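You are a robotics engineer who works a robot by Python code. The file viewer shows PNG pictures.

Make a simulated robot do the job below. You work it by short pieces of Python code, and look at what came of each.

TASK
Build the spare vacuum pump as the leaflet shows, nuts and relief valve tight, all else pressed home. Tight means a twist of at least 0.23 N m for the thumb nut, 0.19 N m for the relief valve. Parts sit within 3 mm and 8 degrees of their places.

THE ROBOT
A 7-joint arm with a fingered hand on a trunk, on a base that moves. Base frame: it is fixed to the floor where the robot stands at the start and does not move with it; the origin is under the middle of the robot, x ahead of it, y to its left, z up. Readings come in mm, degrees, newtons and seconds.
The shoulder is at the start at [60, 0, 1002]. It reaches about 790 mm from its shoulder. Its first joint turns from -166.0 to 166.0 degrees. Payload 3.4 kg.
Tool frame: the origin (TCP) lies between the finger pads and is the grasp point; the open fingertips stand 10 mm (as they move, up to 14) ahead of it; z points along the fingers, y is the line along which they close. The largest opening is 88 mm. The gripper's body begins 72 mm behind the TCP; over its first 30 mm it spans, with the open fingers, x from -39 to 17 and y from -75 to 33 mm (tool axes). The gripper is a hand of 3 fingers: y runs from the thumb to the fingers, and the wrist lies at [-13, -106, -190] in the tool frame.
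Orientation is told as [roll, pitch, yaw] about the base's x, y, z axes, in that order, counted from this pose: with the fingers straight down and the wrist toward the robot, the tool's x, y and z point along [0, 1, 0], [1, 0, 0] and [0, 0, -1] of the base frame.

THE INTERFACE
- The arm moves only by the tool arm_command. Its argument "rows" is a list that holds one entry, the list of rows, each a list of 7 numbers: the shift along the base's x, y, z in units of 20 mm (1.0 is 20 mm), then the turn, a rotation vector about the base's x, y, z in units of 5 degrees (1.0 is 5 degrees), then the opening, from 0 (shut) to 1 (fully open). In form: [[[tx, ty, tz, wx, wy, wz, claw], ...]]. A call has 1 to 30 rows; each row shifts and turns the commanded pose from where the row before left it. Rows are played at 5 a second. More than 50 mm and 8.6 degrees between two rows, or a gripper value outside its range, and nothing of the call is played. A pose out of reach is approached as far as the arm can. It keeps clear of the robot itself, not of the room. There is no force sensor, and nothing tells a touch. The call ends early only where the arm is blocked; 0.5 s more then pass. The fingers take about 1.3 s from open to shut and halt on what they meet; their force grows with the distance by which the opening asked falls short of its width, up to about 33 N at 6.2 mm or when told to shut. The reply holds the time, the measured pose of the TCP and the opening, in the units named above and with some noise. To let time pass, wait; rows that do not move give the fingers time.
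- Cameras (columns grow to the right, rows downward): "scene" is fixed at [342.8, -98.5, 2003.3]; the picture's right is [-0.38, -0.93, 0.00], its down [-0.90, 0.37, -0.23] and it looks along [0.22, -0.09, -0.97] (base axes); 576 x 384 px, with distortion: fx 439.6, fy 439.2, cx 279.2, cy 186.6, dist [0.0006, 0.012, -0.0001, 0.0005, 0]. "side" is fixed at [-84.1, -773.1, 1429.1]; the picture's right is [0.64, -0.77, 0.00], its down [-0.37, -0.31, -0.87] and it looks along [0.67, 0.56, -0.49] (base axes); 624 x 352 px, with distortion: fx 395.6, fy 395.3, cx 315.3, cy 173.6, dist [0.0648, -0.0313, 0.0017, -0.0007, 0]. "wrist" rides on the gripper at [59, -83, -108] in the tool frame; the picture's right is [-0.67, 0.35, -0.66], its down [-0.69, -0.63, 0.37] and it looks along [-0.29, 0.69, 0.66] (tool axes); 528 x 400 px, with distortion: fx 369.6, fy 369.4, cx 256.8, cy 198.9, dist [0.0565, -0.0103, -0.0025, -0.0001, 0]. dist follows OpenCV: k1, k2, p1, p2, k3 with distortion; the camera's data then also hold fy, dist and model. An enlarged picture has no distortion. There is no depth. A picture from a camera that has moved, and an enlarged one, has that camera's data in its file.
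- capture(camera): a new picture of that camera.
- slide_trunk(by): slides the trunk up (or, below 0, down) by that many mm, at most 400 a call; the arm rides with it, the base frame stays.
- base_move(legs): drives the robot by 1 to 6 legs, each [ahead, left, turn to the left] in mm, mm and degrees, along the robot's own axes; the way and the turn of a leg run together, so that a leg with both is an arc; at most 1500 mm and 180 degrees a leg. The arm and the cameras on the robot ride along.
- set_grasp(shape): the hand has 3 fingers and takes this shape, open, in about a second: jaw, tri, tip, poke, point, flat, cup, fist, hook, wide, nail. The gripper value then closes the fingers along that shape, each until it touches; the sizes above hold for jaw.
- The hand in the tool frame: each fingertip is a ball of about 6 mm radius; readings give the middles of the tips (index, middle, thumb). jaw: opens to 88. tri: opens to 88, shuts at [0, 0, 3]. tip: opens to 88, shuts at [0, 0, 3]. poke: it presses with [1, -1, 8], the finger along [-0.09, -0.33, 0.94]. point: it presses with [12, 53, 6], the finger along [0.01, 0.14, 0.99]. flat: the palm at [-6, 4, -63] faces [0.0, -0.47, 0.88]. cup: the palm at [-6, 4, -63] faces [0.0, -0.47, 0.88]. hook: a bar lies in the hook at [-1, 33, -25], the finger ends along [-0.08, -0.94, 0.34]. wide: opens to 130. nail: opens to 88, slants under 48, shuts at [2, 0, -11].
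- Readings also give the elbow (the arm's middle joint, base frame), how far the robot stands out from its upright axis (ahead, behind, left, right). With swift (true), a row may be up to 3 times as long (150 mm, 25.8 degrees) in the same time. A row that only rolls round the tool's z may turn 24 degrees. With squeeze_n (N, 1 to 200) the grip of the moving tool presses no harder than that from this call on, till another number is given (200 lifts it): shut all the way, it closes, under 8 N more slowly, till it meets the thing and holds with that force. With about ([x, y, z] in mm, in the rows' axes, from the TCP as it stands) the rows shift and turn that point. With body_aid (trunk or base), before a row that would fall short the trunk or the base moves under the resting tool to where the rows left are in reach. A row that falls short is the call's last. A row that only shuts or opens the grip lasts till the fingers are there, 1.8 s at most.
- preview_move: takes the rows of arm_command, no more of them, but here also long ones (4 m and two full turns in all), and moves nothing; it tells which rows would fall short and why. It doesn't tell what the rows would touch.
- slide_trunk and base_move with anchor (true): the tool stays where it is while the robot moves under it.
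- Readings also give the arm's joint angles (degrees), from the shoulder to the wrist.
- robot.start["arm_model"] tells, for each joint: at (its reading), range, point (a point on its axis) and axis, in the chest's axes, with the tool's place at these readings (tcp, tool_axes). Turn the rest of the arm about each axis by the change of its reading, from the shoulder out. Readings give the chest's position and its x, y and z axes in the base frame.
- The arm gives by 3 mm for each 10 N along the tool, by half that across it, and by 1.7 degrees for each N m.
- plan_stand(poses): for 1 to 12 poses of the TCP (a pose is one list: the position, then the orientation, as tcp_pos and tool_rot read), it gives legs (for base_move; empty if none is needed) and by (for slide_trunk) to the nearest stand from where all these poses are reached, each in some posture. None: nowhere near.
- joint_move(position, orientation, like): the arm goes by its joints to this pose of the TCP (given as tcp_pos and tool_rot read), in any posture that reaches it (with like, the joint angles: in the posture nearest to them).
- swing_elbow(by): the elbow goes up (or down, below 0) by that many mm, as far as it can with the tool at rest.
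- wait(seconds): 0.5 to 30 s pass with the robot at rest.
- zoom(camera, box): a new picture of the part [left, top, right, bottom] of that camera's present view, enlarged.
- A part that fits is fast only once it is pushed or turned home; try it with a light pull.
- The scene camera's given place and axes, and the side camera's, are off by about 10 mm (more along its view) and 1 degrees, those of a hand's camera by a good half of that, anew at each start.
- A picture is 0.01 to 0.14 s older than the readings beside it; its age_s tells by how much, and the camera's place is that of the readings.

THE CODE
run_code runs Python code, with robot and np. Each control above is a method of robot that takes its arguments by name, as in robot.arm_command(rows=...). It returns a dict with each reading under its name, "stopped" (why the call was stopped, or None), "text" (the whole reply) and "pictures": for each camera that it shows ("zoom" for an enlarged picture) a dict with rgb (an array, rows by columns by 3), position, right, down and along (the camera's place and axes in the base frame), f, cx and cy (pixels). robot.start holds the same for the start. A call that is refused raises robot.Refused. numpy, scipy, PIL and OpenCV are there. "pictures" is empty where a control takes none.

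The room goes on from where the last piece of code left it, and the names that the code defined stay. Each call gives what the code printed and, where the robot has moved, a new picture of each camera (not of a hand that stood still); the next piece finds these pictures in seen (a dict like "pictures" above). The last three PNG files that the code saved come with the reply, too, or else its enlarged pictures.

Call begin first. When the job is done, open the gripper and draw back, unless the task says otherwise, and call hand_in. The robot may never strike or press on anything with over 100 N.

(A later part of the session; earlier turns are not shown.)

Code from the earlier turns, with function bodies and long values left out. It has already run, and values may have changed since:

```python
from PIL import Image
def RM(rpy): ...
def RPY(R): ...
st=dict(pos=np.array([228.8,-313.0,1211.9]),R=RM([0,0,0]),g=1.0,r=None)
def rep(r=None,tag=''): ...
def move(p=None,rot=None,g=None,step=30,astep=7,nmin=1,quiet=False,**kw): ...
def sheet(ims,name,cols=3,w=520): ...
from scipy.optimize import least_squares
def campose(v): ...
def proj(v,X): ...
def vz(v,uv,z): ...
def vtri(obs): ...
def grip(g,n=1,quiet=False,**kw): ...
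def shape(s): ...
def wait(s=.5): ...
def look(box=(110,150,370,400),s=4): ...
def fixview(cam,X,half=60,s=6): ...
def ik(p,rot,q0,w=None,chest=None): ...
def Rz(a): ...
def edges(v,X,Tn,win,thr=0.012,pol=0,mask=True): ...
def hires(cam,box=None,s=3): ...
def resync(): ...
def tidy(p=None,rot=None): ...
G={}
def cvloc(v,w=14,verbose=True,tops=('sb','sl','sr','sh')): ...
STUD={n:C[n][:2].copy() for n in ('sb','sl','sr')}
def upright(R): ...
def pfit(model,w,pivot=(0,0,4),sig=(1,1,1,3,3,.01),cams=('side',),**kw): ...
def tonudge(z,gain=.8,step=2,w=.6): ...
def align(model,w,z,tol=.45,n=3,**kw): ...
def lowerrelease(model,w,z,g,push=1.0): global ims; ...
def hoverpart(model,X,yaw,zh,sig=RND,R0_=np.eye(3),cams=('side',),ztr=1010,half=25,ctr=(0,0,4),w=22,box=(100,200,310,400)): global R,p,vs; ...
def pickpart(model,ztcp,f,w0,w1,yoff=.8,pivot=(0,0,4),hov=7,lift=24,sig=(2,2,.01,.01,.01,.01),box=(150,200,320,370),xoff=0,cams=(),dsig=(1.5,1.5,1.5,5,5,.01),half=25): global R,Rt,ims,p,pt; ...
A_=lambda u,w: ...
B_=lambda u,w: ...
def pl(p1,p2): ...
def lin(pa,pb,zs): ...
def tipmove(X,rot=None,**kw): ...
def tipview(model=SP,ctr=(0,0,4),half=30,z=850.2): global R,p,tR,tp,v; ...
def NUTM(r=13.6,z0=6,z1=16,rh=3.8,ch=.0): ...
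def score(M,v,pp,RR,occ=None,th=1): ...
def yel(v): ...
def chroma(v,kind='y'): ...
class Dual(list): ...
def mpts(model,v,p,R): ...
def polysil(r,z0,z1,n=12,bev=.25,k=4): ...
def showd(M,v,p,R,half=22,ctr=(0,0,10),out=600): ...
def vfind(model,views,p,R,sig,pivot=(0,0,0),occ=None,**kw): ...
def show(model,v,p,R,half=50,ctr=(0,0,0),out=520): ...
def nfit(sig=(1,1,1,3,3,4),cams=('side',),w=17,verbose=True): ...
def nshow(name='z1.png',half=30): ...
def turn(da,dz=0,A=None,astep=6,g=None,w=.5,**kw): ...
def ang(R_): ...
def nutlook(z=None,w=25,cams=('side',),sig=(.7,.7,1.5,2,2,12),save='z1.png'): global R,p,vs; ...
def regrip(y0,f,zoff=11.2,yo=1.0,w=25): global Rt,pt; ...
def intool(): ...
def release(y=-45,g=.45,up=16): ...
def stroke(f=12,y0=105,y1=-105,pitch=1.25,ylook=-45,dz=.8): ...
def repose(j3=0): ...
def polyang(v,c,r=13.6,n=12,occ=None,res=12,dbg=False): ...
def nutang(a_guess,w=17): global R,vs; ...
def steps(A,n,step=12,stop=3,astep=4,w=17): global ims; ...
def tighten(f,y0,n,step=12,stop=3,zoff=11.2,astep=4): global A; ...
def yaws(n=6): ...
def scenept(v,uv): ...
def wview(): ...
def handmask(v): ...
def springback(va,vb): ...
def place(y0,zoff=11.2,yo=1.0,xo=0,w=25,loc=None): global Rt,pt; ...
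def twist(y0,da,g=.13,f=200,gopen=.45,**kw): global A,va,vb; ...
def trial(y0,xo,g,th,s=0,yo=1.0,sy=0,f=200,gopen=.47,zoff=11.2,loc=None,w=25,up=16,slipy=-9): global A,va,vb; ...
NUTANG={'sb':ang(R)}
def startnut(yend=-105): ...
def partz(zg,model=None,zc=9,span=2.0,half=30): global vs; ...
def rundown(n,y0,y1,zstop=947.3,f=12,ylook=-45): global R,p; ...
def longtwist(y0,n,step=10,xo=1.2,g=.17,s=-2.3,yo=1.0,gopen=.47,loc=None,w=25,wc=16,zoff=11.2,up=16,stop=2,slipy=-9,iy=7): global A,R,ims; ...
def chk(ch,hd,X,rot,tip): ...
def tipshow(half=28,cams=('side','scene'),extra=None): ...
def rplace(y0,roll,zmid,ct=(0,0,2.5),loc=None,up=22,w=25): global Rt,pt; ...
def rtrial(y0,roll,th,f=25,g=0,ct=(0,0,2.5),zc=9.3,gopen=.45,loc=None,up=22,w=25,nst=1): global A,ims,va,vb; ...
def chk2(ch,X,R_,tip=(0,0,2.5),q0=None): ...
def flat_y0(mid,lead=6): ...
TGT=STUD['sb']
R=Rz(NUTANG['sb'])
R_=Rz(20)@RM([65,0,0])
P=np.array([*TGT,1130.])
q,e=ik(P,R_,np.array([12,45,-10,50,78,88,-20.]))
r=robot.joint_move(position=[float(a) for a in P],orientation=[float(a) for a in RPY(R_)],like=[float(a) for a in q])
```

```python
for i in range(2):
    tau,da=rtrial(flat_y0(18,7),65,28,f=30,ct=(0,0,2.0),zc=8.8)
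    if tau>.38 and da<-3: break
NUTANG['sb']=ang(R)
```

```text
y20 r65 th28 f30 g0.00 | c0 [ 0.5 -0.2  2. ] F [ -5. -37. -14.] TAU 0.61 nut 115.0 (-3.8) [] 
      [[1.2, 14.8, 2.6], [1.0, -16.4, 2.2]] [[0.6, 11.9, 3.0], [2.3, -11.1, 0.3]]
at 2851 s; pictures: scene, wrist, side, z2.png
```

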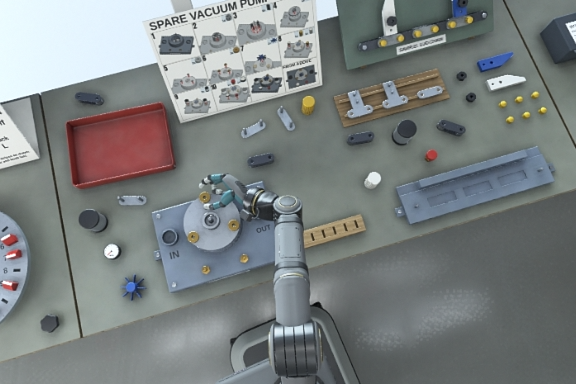

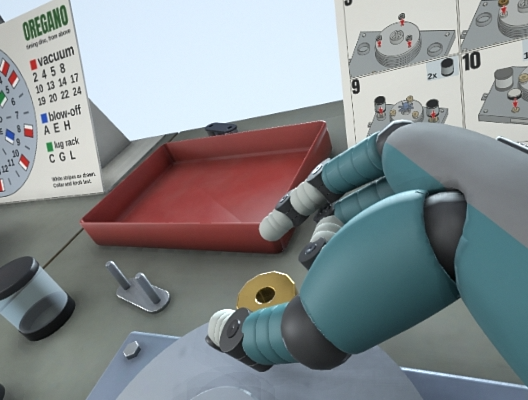

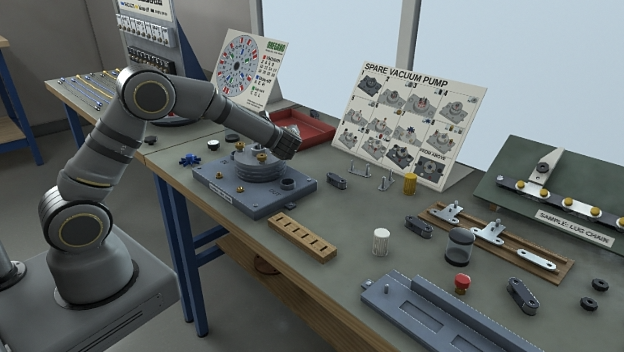

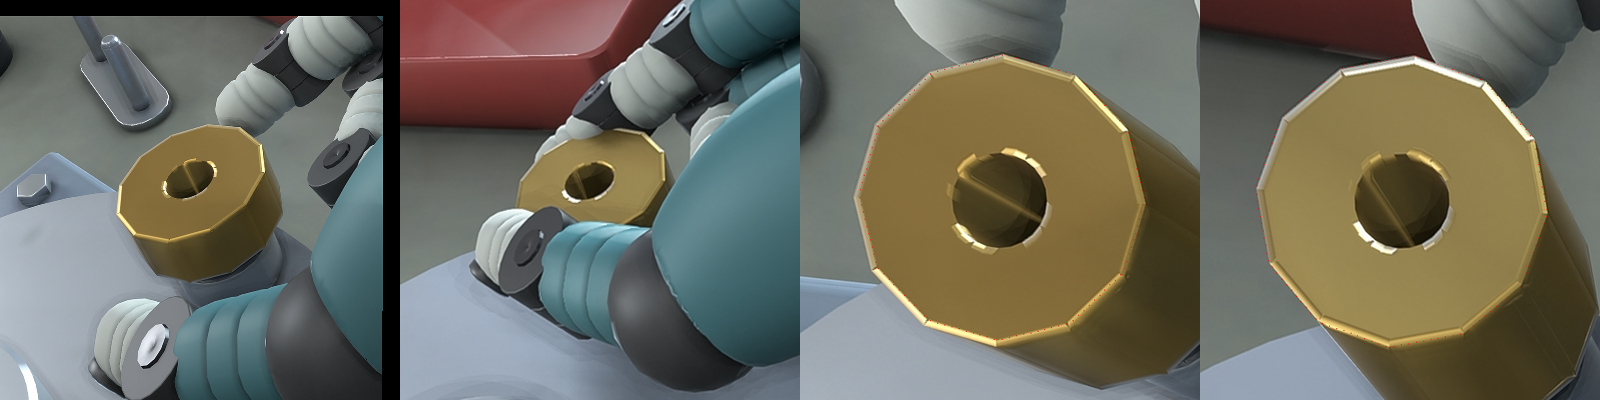

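```python
move([*st['pos'][:2],1020],step=15,quiet=True)
TGT=STUD['sr']; p=np.r_[TGT,946.8]; R=Rz(-75.8)
move([*TGT,1020],Rz(5)@RM([65,0,0]),step=20); wait(.5)
rtrial(5,65,24,f=30,ct=(0,0,2.6),zc=9.0); NUTANG['sr']=ang(R)
```

```text
t 2854.2 pos [ 537.9  -60.3 1022. ] rot [65.3, -0.4, 5.0] err [-2.74  1.43  2.  ] [ 0.33 -0.37  0.  ] w 40.3 J [21, 21, -10, 102, 79, 78, -47] stop None
y5 r65 th24 f30 g0.00 | c0 [-0.1 -0.1  2.2] F [ 1. -4. -2.] TAU 0.35 nut -84.9 (-9.2) [] 
      [[0.4, 16.0, 3.0], [0.8, -14.6, 2.2]] [[0.9, 16.8, 3.5], [-1.4, -13.7, 1.1]]
at 2871 s; pictures: scene, wrist, side, z2.png
```

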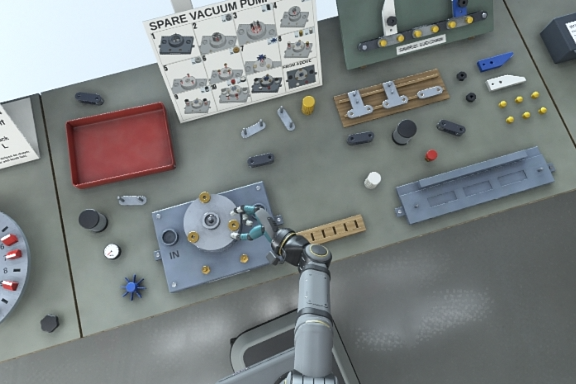

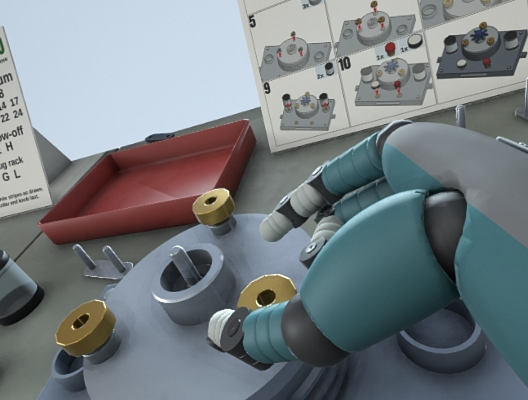

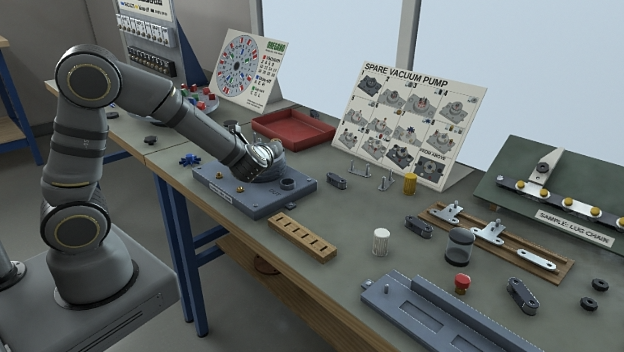

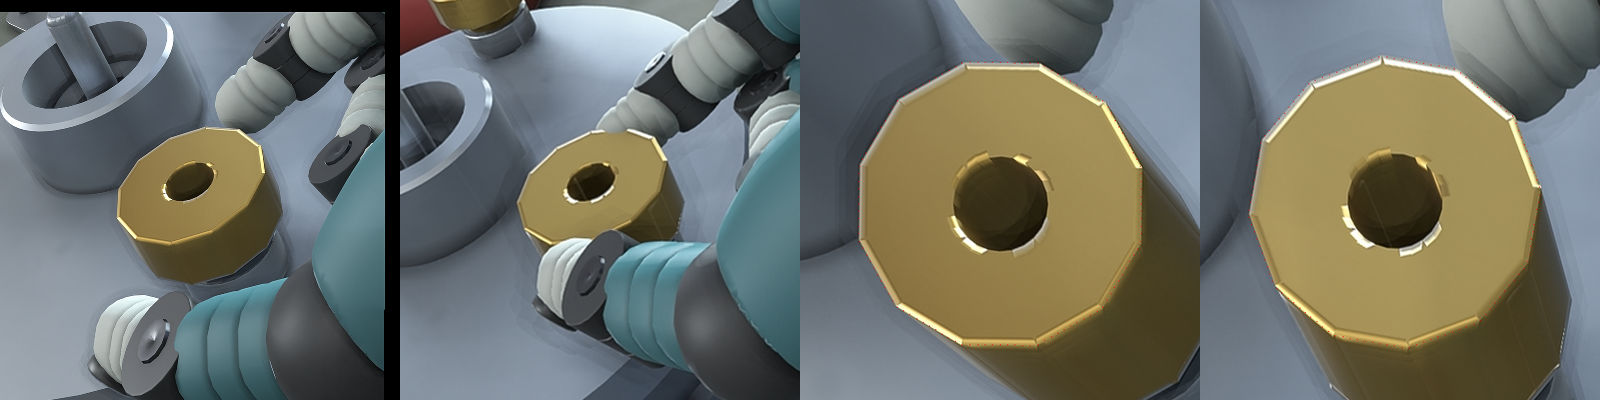

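```python
move([*st['pos'][:2],1030],step=15,quiet=True)
move([650,-150,1030],Rz(-15)@RM([50,0,0]),step=20); wait(.5)
v=hires('wrist',[0,0,528,400],2); Image.fromarray(v['rgb']).save('z1.png')
```

```text
t 2874.1 pos [ 647.5 -149.5 1032. ] rot [50.3, 0.1, -14.8] err [-2.5  0.5  2. ] [0.32 0.02 0.2 ] w 39.6 J [20, 31, -12, 78, 71, 58, -30] stop None
at 2875 s; pictures: scene, wrist, side, z1.png
```

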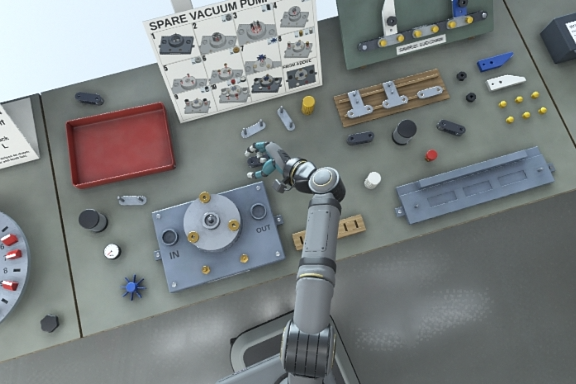

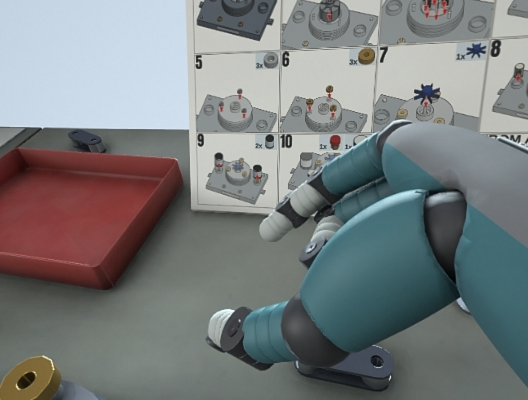

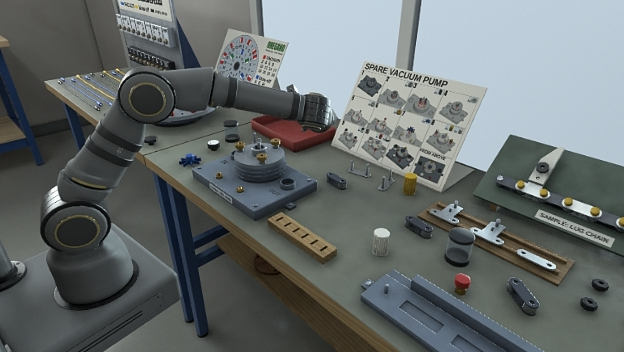

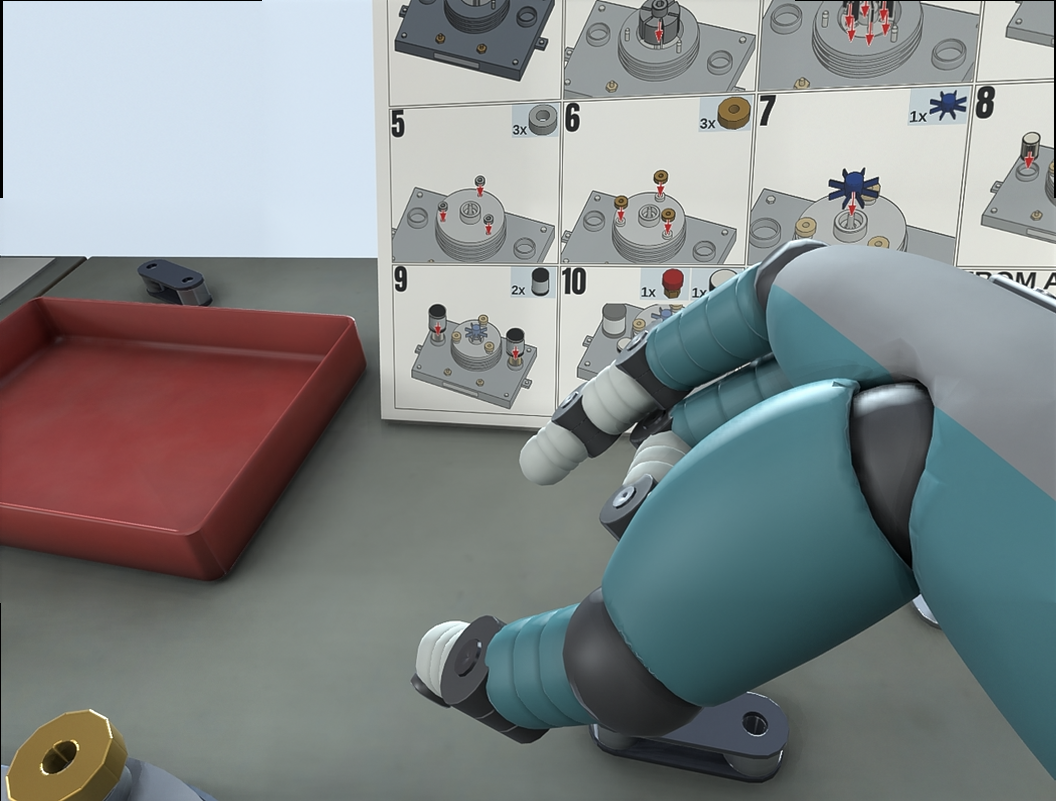

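```python
move([660,-220,1020],Rz(-48)@RM([50,0,0]),step=20); wait(.5)
v=hires('wrist',[60,0,360,220],5); Image.fromarray(v['rgb']).save('z1.png'); print(v['rgb'].shape)
```

```text
t 2876.6 pos [ 657.8 -218.6 1023.9] rot [50.2, -0.1, -47.7] err [-2.2  1.4  3.9] [ 0.06 -0.22  0.3 ] w 39.5 J [15, 22, -15, 93, 76, 27, -20] stop None
(1101, 1517, 3)
at 2877 s; pictures: scene, wrist, side, z1.png
```

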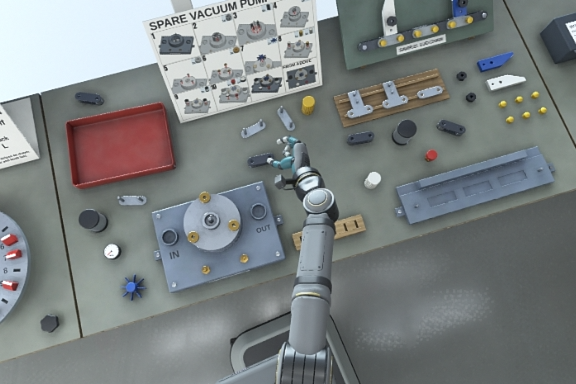

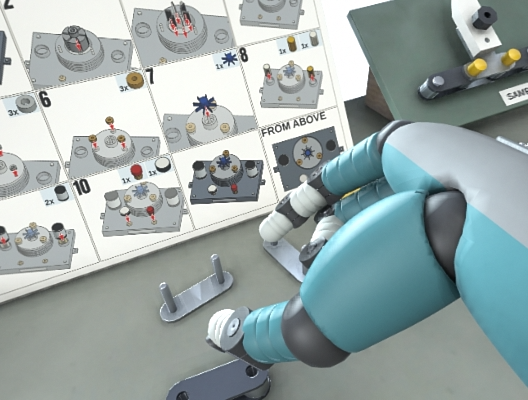

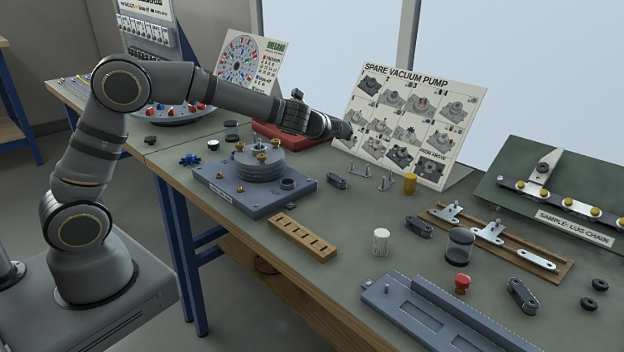

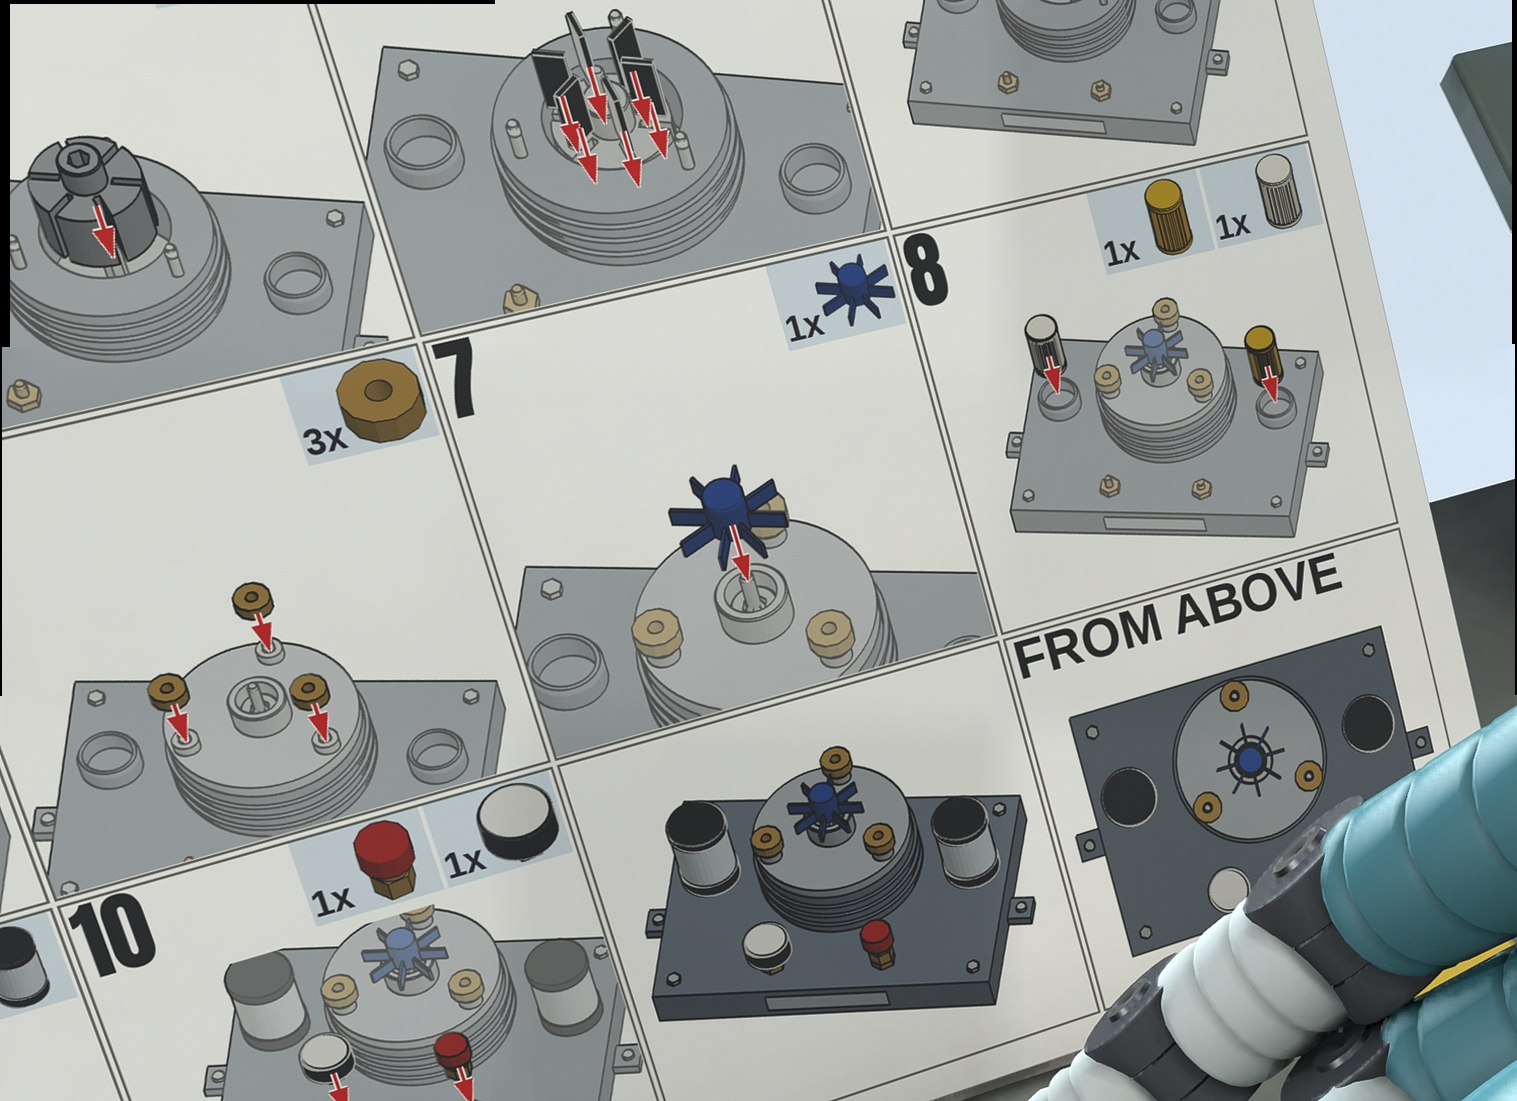

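```python
move([600,-120,1080],[0,0,-10],step=25,quiet=True); tidy([560,60,1120]); shape('tri'); print(G)
grip(.55)
move([515,215,1020],[0,0,10],step=25); move([515,215,935],step=15); wait()
v1=look((60,120,330,400),4); Image.fromarray(v1['rgb']).save('z1.png')
```

```text
t 2882.9 pos [ 559.4   59.2 1122.2] rot [0.1, 0.2, 0.0] err [0.3 0.4 0.8] [-0.05 -0.    0.12] w 39.5 J [-29, 6, -16, 80, -8, 58, 16] stop None
tri 80.8 [[6.9, 48.7, 1.9], [-8.4, 44.2, 4.1], [0.1, -49.7, 1.6]]
{'sp1': array([ 703.33, -272.41,  858.  ]), 'sp2': array([ 505.57, -690.34,  858.  ]), 'sp3': array([ 942.74, -494.31,  858.  ]), 'nut1': array([729.76,  80.05, 862.  ]), 'nut2': array([604.47, 315.48, 862.  ]), 'nut3': array([1069.13,   65.82,  862.  ]), 'fan': array([507.56, 233.86, 875.  ]), 'gauge': array([614.67, 256.32, 875.  ]), 'valve': array([ 529.31, -624.07,  885.  ]), 'white': array([ 527.83, -443.56,  905.  ]), 'yellow': array([ 792.77, -373.13,  905.  ]), 'bowl1': array([700.87, 267.83, 920.  ]), 'bowl2': array([ 617.14, -578.65,  920.  ])}
grip 0.55 w 48.8 [[6.4, 30.5, 3.1], [-6.6, 30.1, 2.5], [-0.1, -30.7, 3.0]]
 t 2887.3 pos [ 514.4  214.9 1019.1] rot [0.0, -0.2, 10.1] err [-0.6 -0.1 -0.9] [ 0.03 -0.2   0.1 ] w 48.6 J [-48, 12, -13, 93, -19, 44, 36] stop None
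 t 2888.9 pos [514.6 216.8 934.8] rot [0.0, -0.2, 10.1] err [-0.4  1.8 -0.2] [ 0.03 -0.2   0.1 ] w 48.6 J [-49, 16, -14, 103, -24, 30, 44] stop None
at 2889 s; pictures: scene, wrist, side, z1.png
```

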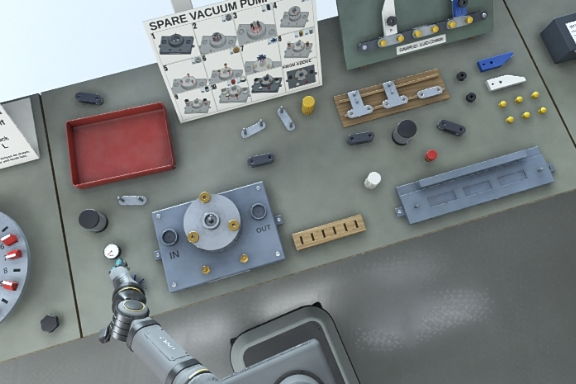

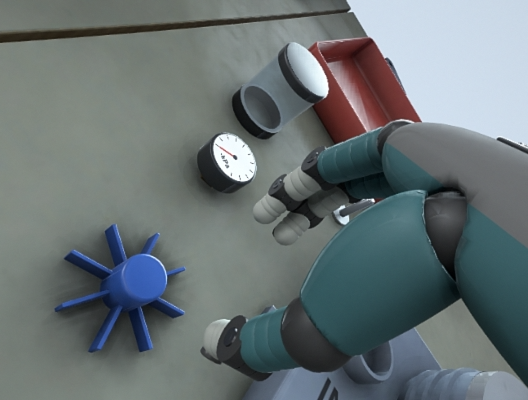

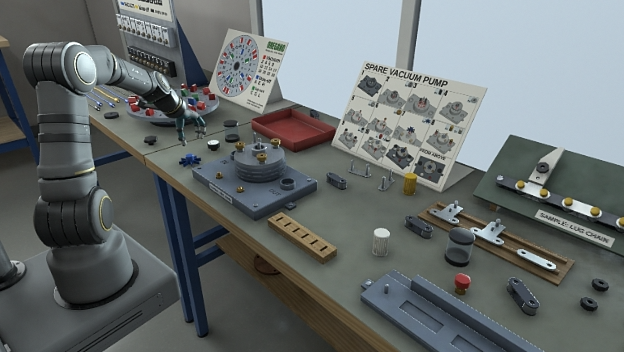

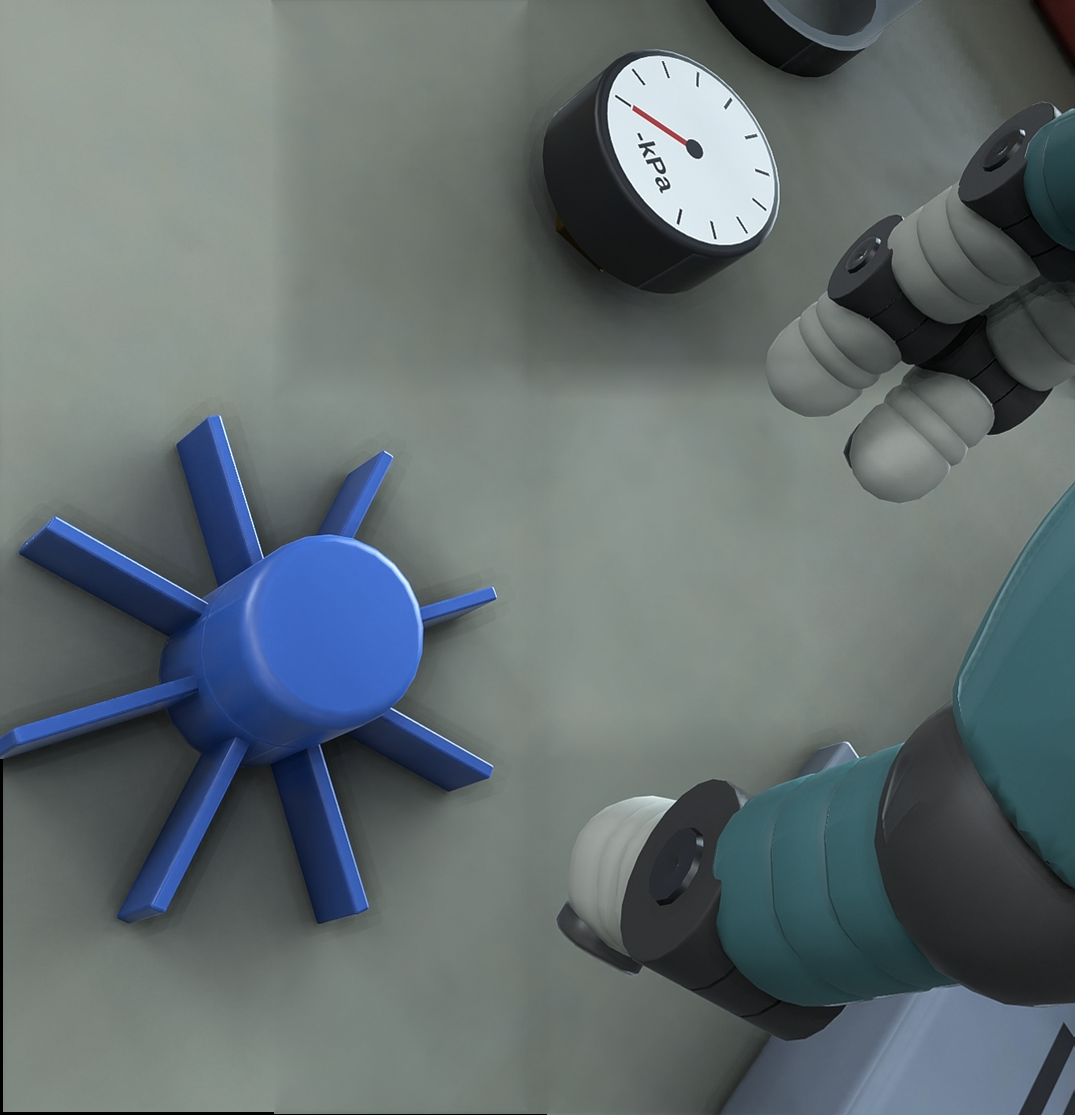

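```python
v1=hires('wrist',[30,20,360,380],3)
move([540,225,950],[0,0,55],step=20); wait(); v2=hires('wrist',[30,20,420,400],3); Image.fromarray(v2['rgb']).save('z1.png')
move([530,200,960],[0,0,-35],step=20); wait(); v3=hires('wrist',[0,0,360,380],3); Image.fromarray(v3['rgb']).save('z2.png')
d1=fixview('side',[560,250,875],110); Image.fromarray(d1['rgb']).save('z3.png')
```

```text
t 2891.4 pos [539.6 225.3 948.8] rot [-0.1, -0.4, 55.3] err [-0.4  0.3 -1.2] [ 0.27 -0.31  0.3 ] w 48.6 J [-9, 24, 20, 90, 18, 36, -42] stop None
 t 2895.0 pos [530.4 201.7 958.7] rot [0.0, -0.2, -34.7] err [ 0.4  1.7 -1.3] [-0.11 -0.16  0.3 ] w 48.6 J [-58, 29, -23, 82, -28, 63, 85] stop None
at 2896 s; pictures: scene, wrist, side, z1.png, z2.png, z3.png
```

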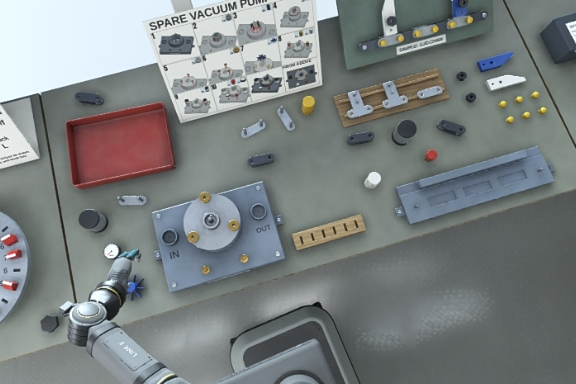

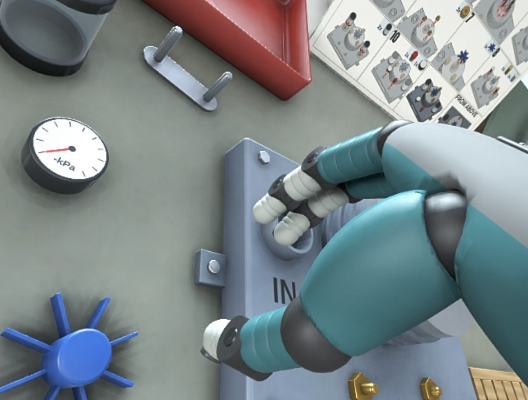

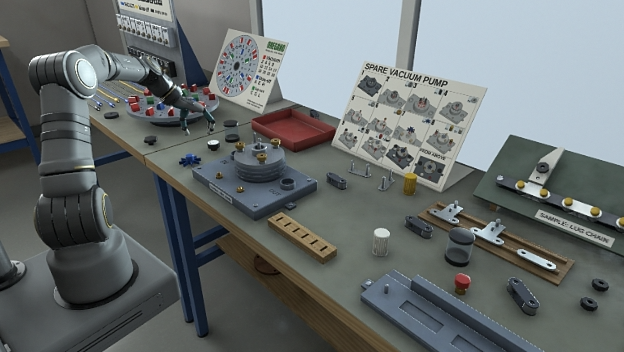

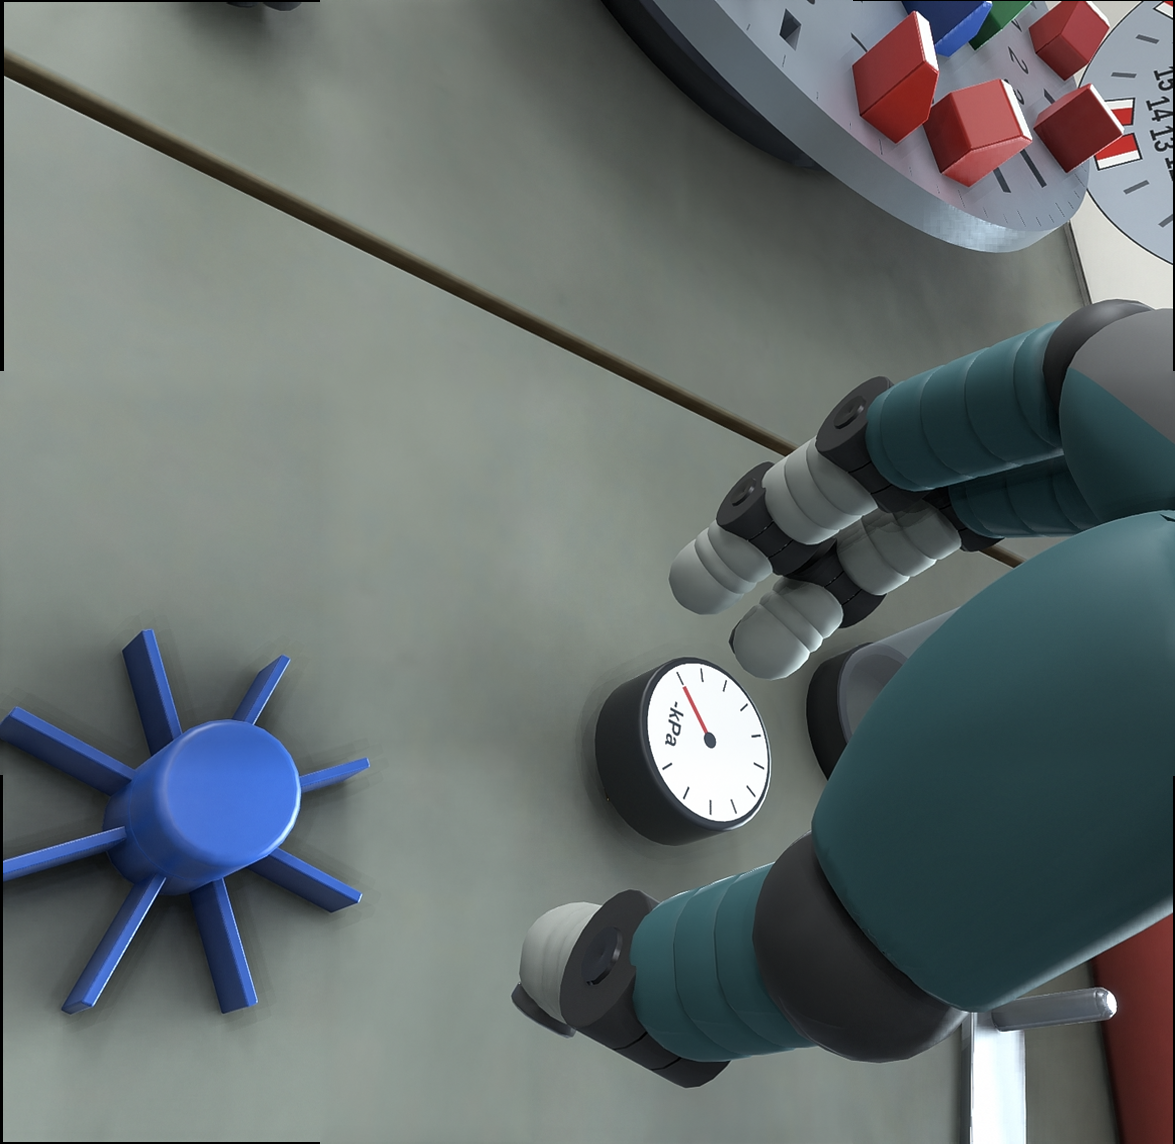

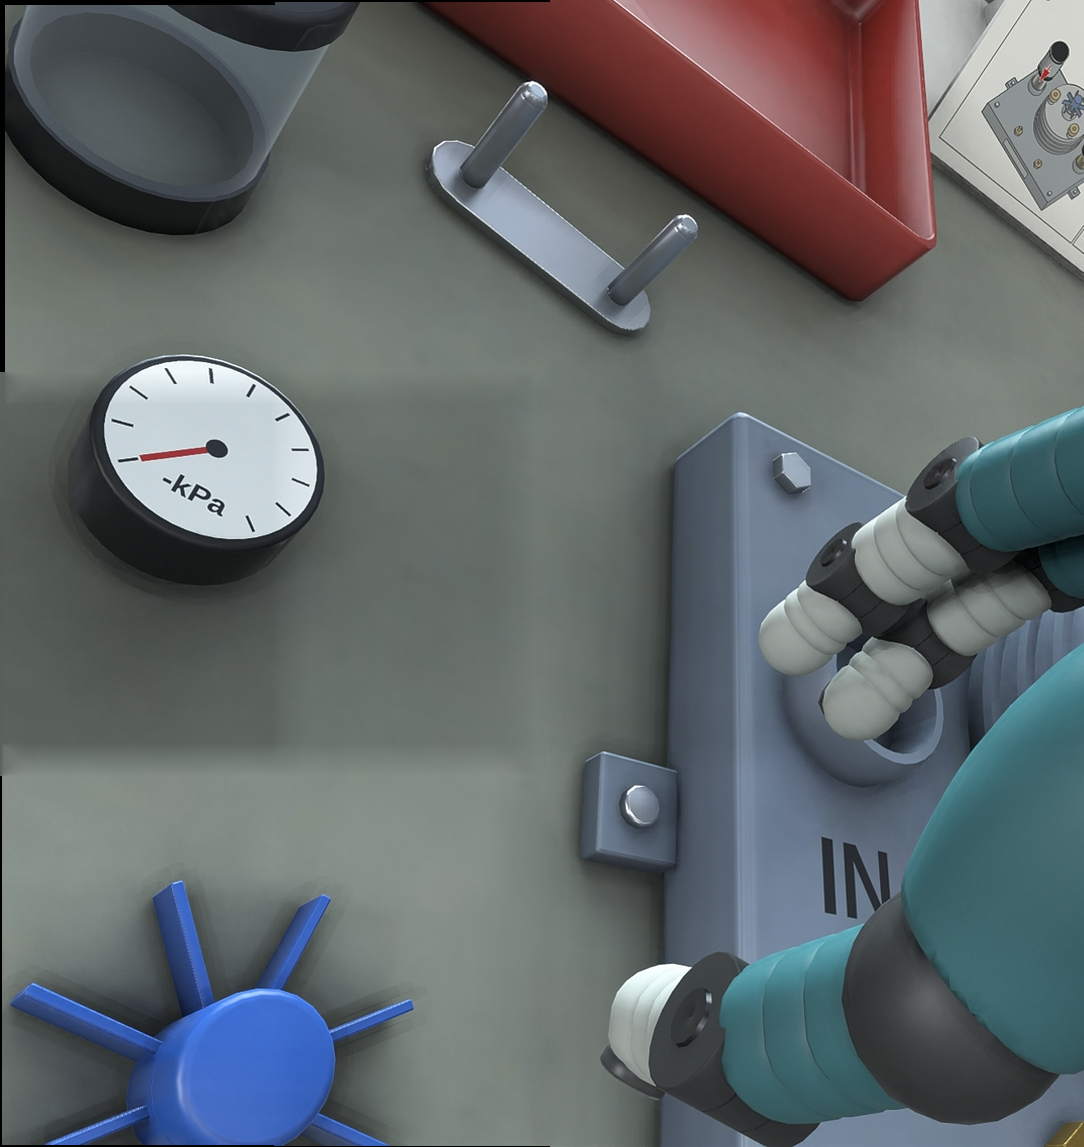

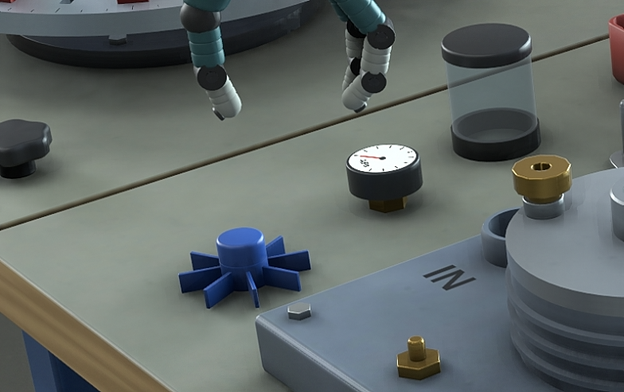

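```python
from scipy.spatial import ConvexHull
def cyl(r,z0,z1,n=32,bev=0,ph=0):
    a=np.radians(ph+np.arange(n)*360./n); U=np.c_[np.cos(a),np.sin(a)]
    L=[(r,z0),(r,z1)] if not bev else [(r-bev,z0),(r-bev*.3,z0+bev*.3),(r,z0+bev),(r,z1-bev),(r-bev*.3,z1-bev*.3),(r-bev,z1)]
    return np.concatenate([np.c_[U*k,np.full(n,z)] for k,z in L])
def boxp(x0,x1,y0,y1,z0,z1): return np.array([[x,y,z] for x in (x0,x1) for y in (y0,y1) for z in (z0,z1)],float)
def hullsil(bodies,step=1.6,use=None,marg=.5):
    cache={}
    def f(cam):
        key=tuple(np.round(cam/4))
        if key in cache: return cache[key]
        c=np.concatenate(bodies).mean(0); w=c-cam; D=np.linalg.norm(w); w/=D; u=np.cross(w,[0,0,1.]); u/=np.linalg.norm(u); t=np.cross(w,u)
        pr=lambda X:np.c_[(X-cam)@u,(X-cam)@t]/((X-cam)@w)[:,None]*D
        H=[ConvexHull(pr(b)) for b in bodies]; Xs=[];Ts=[]
        for i,(b,h) in enumerate(zip(bodies,H)):
            if use is not None and i not in use: continue
            V=b[np.r_[h.vertices,h.vertices[0]]]; L=np.linalg.norm(np.diff(pr(V),axis=0),axis=1); S=np.r_[0,np.cumsum(L)]
            s=np.arange(step/2,S[-1],step); k=np.searchsorted(S,s)-1; fr=(s-S[k])/L[k]
            X=V[k]+fr[:,None]*(V[k+1]-V[k]); T=V[k+1]-V[k]; T/=np.linalg.norm(T,axis=1)[:,None]; ok=np.ones(len(X),bool); q=pr(X)
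            for j,h2 in enumerate(H):
                if j!=i: ok&=((q@h2.equations[:,:2].T+h2.equations[:,2]).max(1)>marg)
            Xs.append(X[ok]);Ts.append(T[ok])
        cache[key]=(np.concatenate(Xs),np.concatenate(Ts)); return cache[key]
    return f
def mkdual(lst,sl,kind):
    m=Dual(lst); m.sil=sl; m.kind=kind; return m
def fanb(r,h,Rb,z0,z1,t): return [cyl(r,0,h,bev=1.)]+[boxp(r-1,Rb,-t/2,t/2,z0,z1)@Rz(45*i).T for i in range(8)]
def fitp(fun,x0,sig,views,wins=(8,5,3,2),voff=.7):
    """fun(x)->(list of model funcs,p,R). finite-difference fit of normal distances, with a small image offset per view"""
    x=np.array(x0,float); x0=x.copy(); sig=np.array(sig,float); off=np.zeros((len(views),2))
    def pts(x,v):
        m,p_,R_=fun(x); X,T=mpts(m,v,p_,R_); return p_+X@R_.T,T@R_.T
    from scipy.spatial import cKDTree
    for win in wins:
        J=[];r0=[];W=[];inl=[]
        for iv,v in enumerate(views):
            X,T=pts(x,v); w=win if v['cam']=='wrist' else max(2,win*.5); e,nr,ok=edges(v,X,T,w,mask=False); u=proj(v,X); sc=v['f']/np.linalg.norm(X.mean(0)-campose(v)[0])
            Jv=np.zeros((len(X),len(x)+2*len(views)))
            for k in range(len(x)):
                xx=x.copy(); xx[k]+=.3; X2,T2=pts(xx,v); u2=proj(v,X2); n2=proj(v,X2+.1*T2)-u2; n2=np.c_[-n2[:,1],n2[:,0]]; n2/=np.linalg.norm(n2,axis=1)[:,None]+1e-9
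                j=cKDTree(X2).query(X)[1]; al=(n2[j]*nr).sum(1); Jv[:,k]=np.where(abs(al)>.9,((u2[j]-u)*(n2[j]*np.sign(al)[:,None]+nr)/2).sum(1)/.3,0)
            Jv[:,len(x)+2*iv:len(x)+2*iv+2]=nr*sc
            rr=((u-e)*nr).sum(1); J.append(Jv[ok]); r0.append(rr[ok]); W.append(np.full(ok.sum(),max(.6,w/4)))
        n_=[len(k) for k in r0]; J,r0,W=map(np.concatenate,(J,r0,W))
        res=lambda d:np.r_[(lambda r:np.sign(r)*np.sqrt(np.log1p((r/W)**2)))(r0+J@d)*.5,(x+d[:len(x)]-x0)/sig,d[len(x):]/voff]
        d=least_squares(res,np.zeros(J.shape[1])).x; x=x+d[:len(x)]
    rr=np.split(abs(r0+J@d),np.cumsum(n_)[:-1]); print('fitp',x.round(2),'off',d[len(x):].round(1),[(int((k<.8).sum()),len(k)) for k in rr]); return x
# first guesses from hand-picked points
print(vtri([(v2,(232,793)),(v3,(258,1065)),(d1,(241,238))]), vtri([(v2,(710,740)),(v3,(216,448)),(d1,(384,157))]))
print(vtri([(v2,(148,632)),(v3,(178,883))]),[vz(v2,u,860) for u in [(148,632),(286,657),(367,761),(360,897),(253,1003),(88,1003),(14,709)]])
```

```text
(array([508.57, 236.15, 875.03]), [0.46, 0.4, 0.28]) (array([613.42, 254.01, 878.84]), [0.29, 0.3, 0.44])
(array([511.74, 256.9 , 886.01]), [21.21, 21.21]) [array([497.36, 267.16, 860.  ]), array([522.46, 266.26, 860.  ]), array([539.34, 247.6 , 860.  ]), array([538.29, 222.32, 860.  ]), array([519.53, 205.26, 860.  ]), array([494.18, 206.49, 860.  ]), array([478.44, 250.88, 860.  ])]
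at 2896 s; pictures: none, as the robot has not moved
```

```python
BZ=850.2
fun=lambda x:([hullsil(fanb(*x[3:]))],np.array([x[0],x[1],BZ]),Rz(x[2]))
V=[chroma(k,'b') for k in (v1,v2,v3,d1)]
xf=fitp(fun,[508.6,236.2,20.5,11.5,25,33,1,10,2.2],[2,2,3,1,1,2,1,1,.5],V)
FAN=mkdual([],[hullsil(fanb(*xf[3:]),step=2.2)],'b')
sheet([show(FAN,k,np.array([xf[0],xf[1],BZ]),Rz(xf[2]),42,(0,0,10),600) for k in (v1,v2,V[0],d1)],'z1.png',2,600)
```

```text
fitp [508.28 236.56  19.6   12.12  25.52  32.74   0.72  10.71   2.08] off [-0.2 -0.2 -0.3  0.2  0.3 -0.2 -0.6 -0.2] [(117, 128), (40, 54), (57, 62), (130, 134)]
at 2896 s; pictures: z1.png
```

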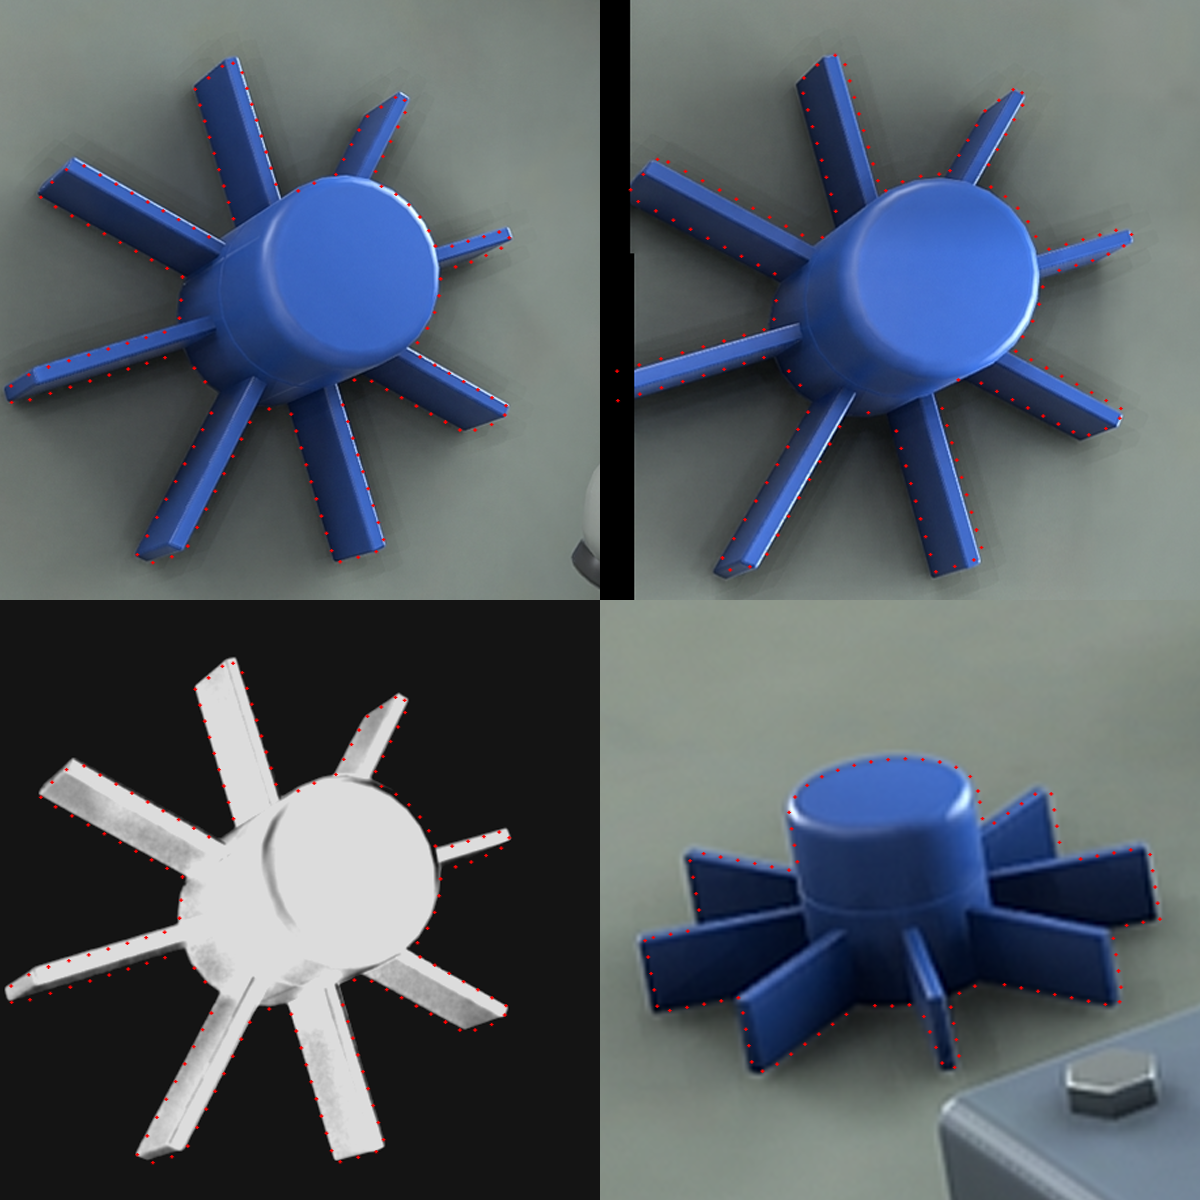

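```python
grip(.45)
hoverpart(FAN,[508.3,236.5,BZ],-10,900,sig=(2,2,.01,.01,.01,2),R0_=Rz(19.6),half=42,ctr=(0,0,10),w=25,box=(90,160,330,400),ztr=960)
```

```text
grip 0.45 w 32.4 [[7.4, 21.7, 3.1], [-7.9, 21.2, 2.9], [1.6, -18.9, 2.3]]
 t 2899.4 pos [509.1 238.4 898.9] rot [-0.1, -0.2, -9.5] err [ 0.8  1.9 -1.1] [-0.13 -0.18  0.5 ] w 36.5 J [-59, 26, -19, 97, -34, 40, 76] stop None
fit [508.75 236.83 850.2 ] rpy [ 0.01 -0.   19.62] inl [(88, 110)]
at 2900 s; pictures: scene, wrist, side, z1.png
```

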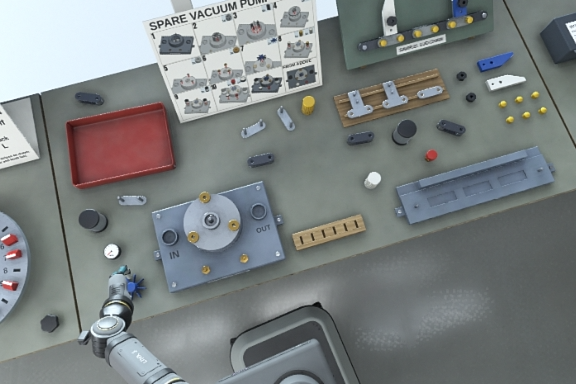

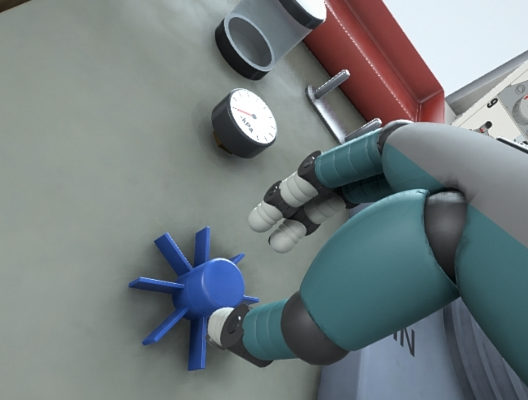

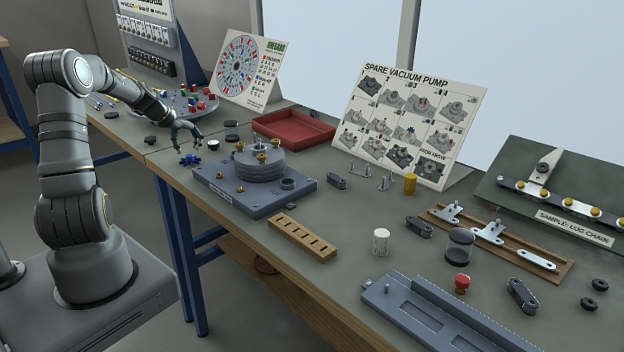

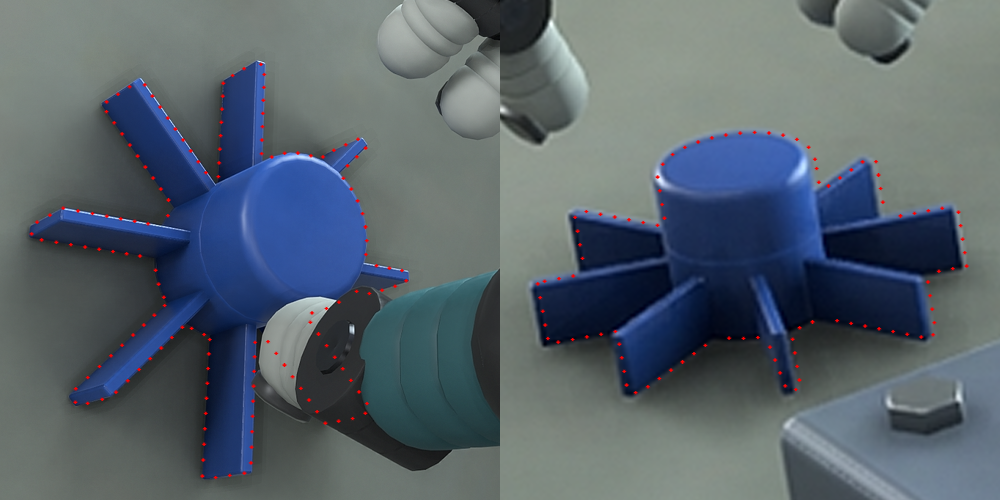

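```python
pickpart(FAN,BZ+22.8,7,24,17,yoff=.8,pivot=(0,0,19),hov=12,lift=24,sig=(2,2,.01,.01,.01,1),box=(130,170,340,380),cams=('side',),dsig=(1.5,1.5,1.5,5,5,4),half=42)
```

```text
goto [507.96 236.97 885.  ] at [507.51 236.62 885.12] [-0.06 -0.17 -9.67] cmd [507.97 235.36 885.87] w 36.5 J [-60, 27, -20, 98, -34, 38, 78]
  centre [ 0.46 -0.04] z 850.2
 t 2903.9 pos [506.5 238.1 873.5] rot [-0.1, -0.2, -9.5] err [-1.47  2.74 -0.25] [-0.13 -0.18  0.5 ] w 36.5 J [-60, 29, -20, 98, -35, 36, 79] stop None
grip 0 w 16.0 [[7.8, 14.2, 3.7], [-6.7, 15.0, 4.2], [0.3, -16.0, 2.5]]
fit [506.16 236.32 875.25] rpy [-0.67  2.06 17.29] inl [(67, 79), (47, 76)]
   in tool [-0.96 -0.91 23.42] axis [ 0.03  0.03 -1.  ] tool [507.17 237.15 898.67] w 16.9 [[8.4, 14.0, 4.5], [-6.8, 13.8, 3.6], [0.7, -15.8, 2.1]] dz 0.9
at 2908 s; pictures: scene, wrist, side, z1.png
```

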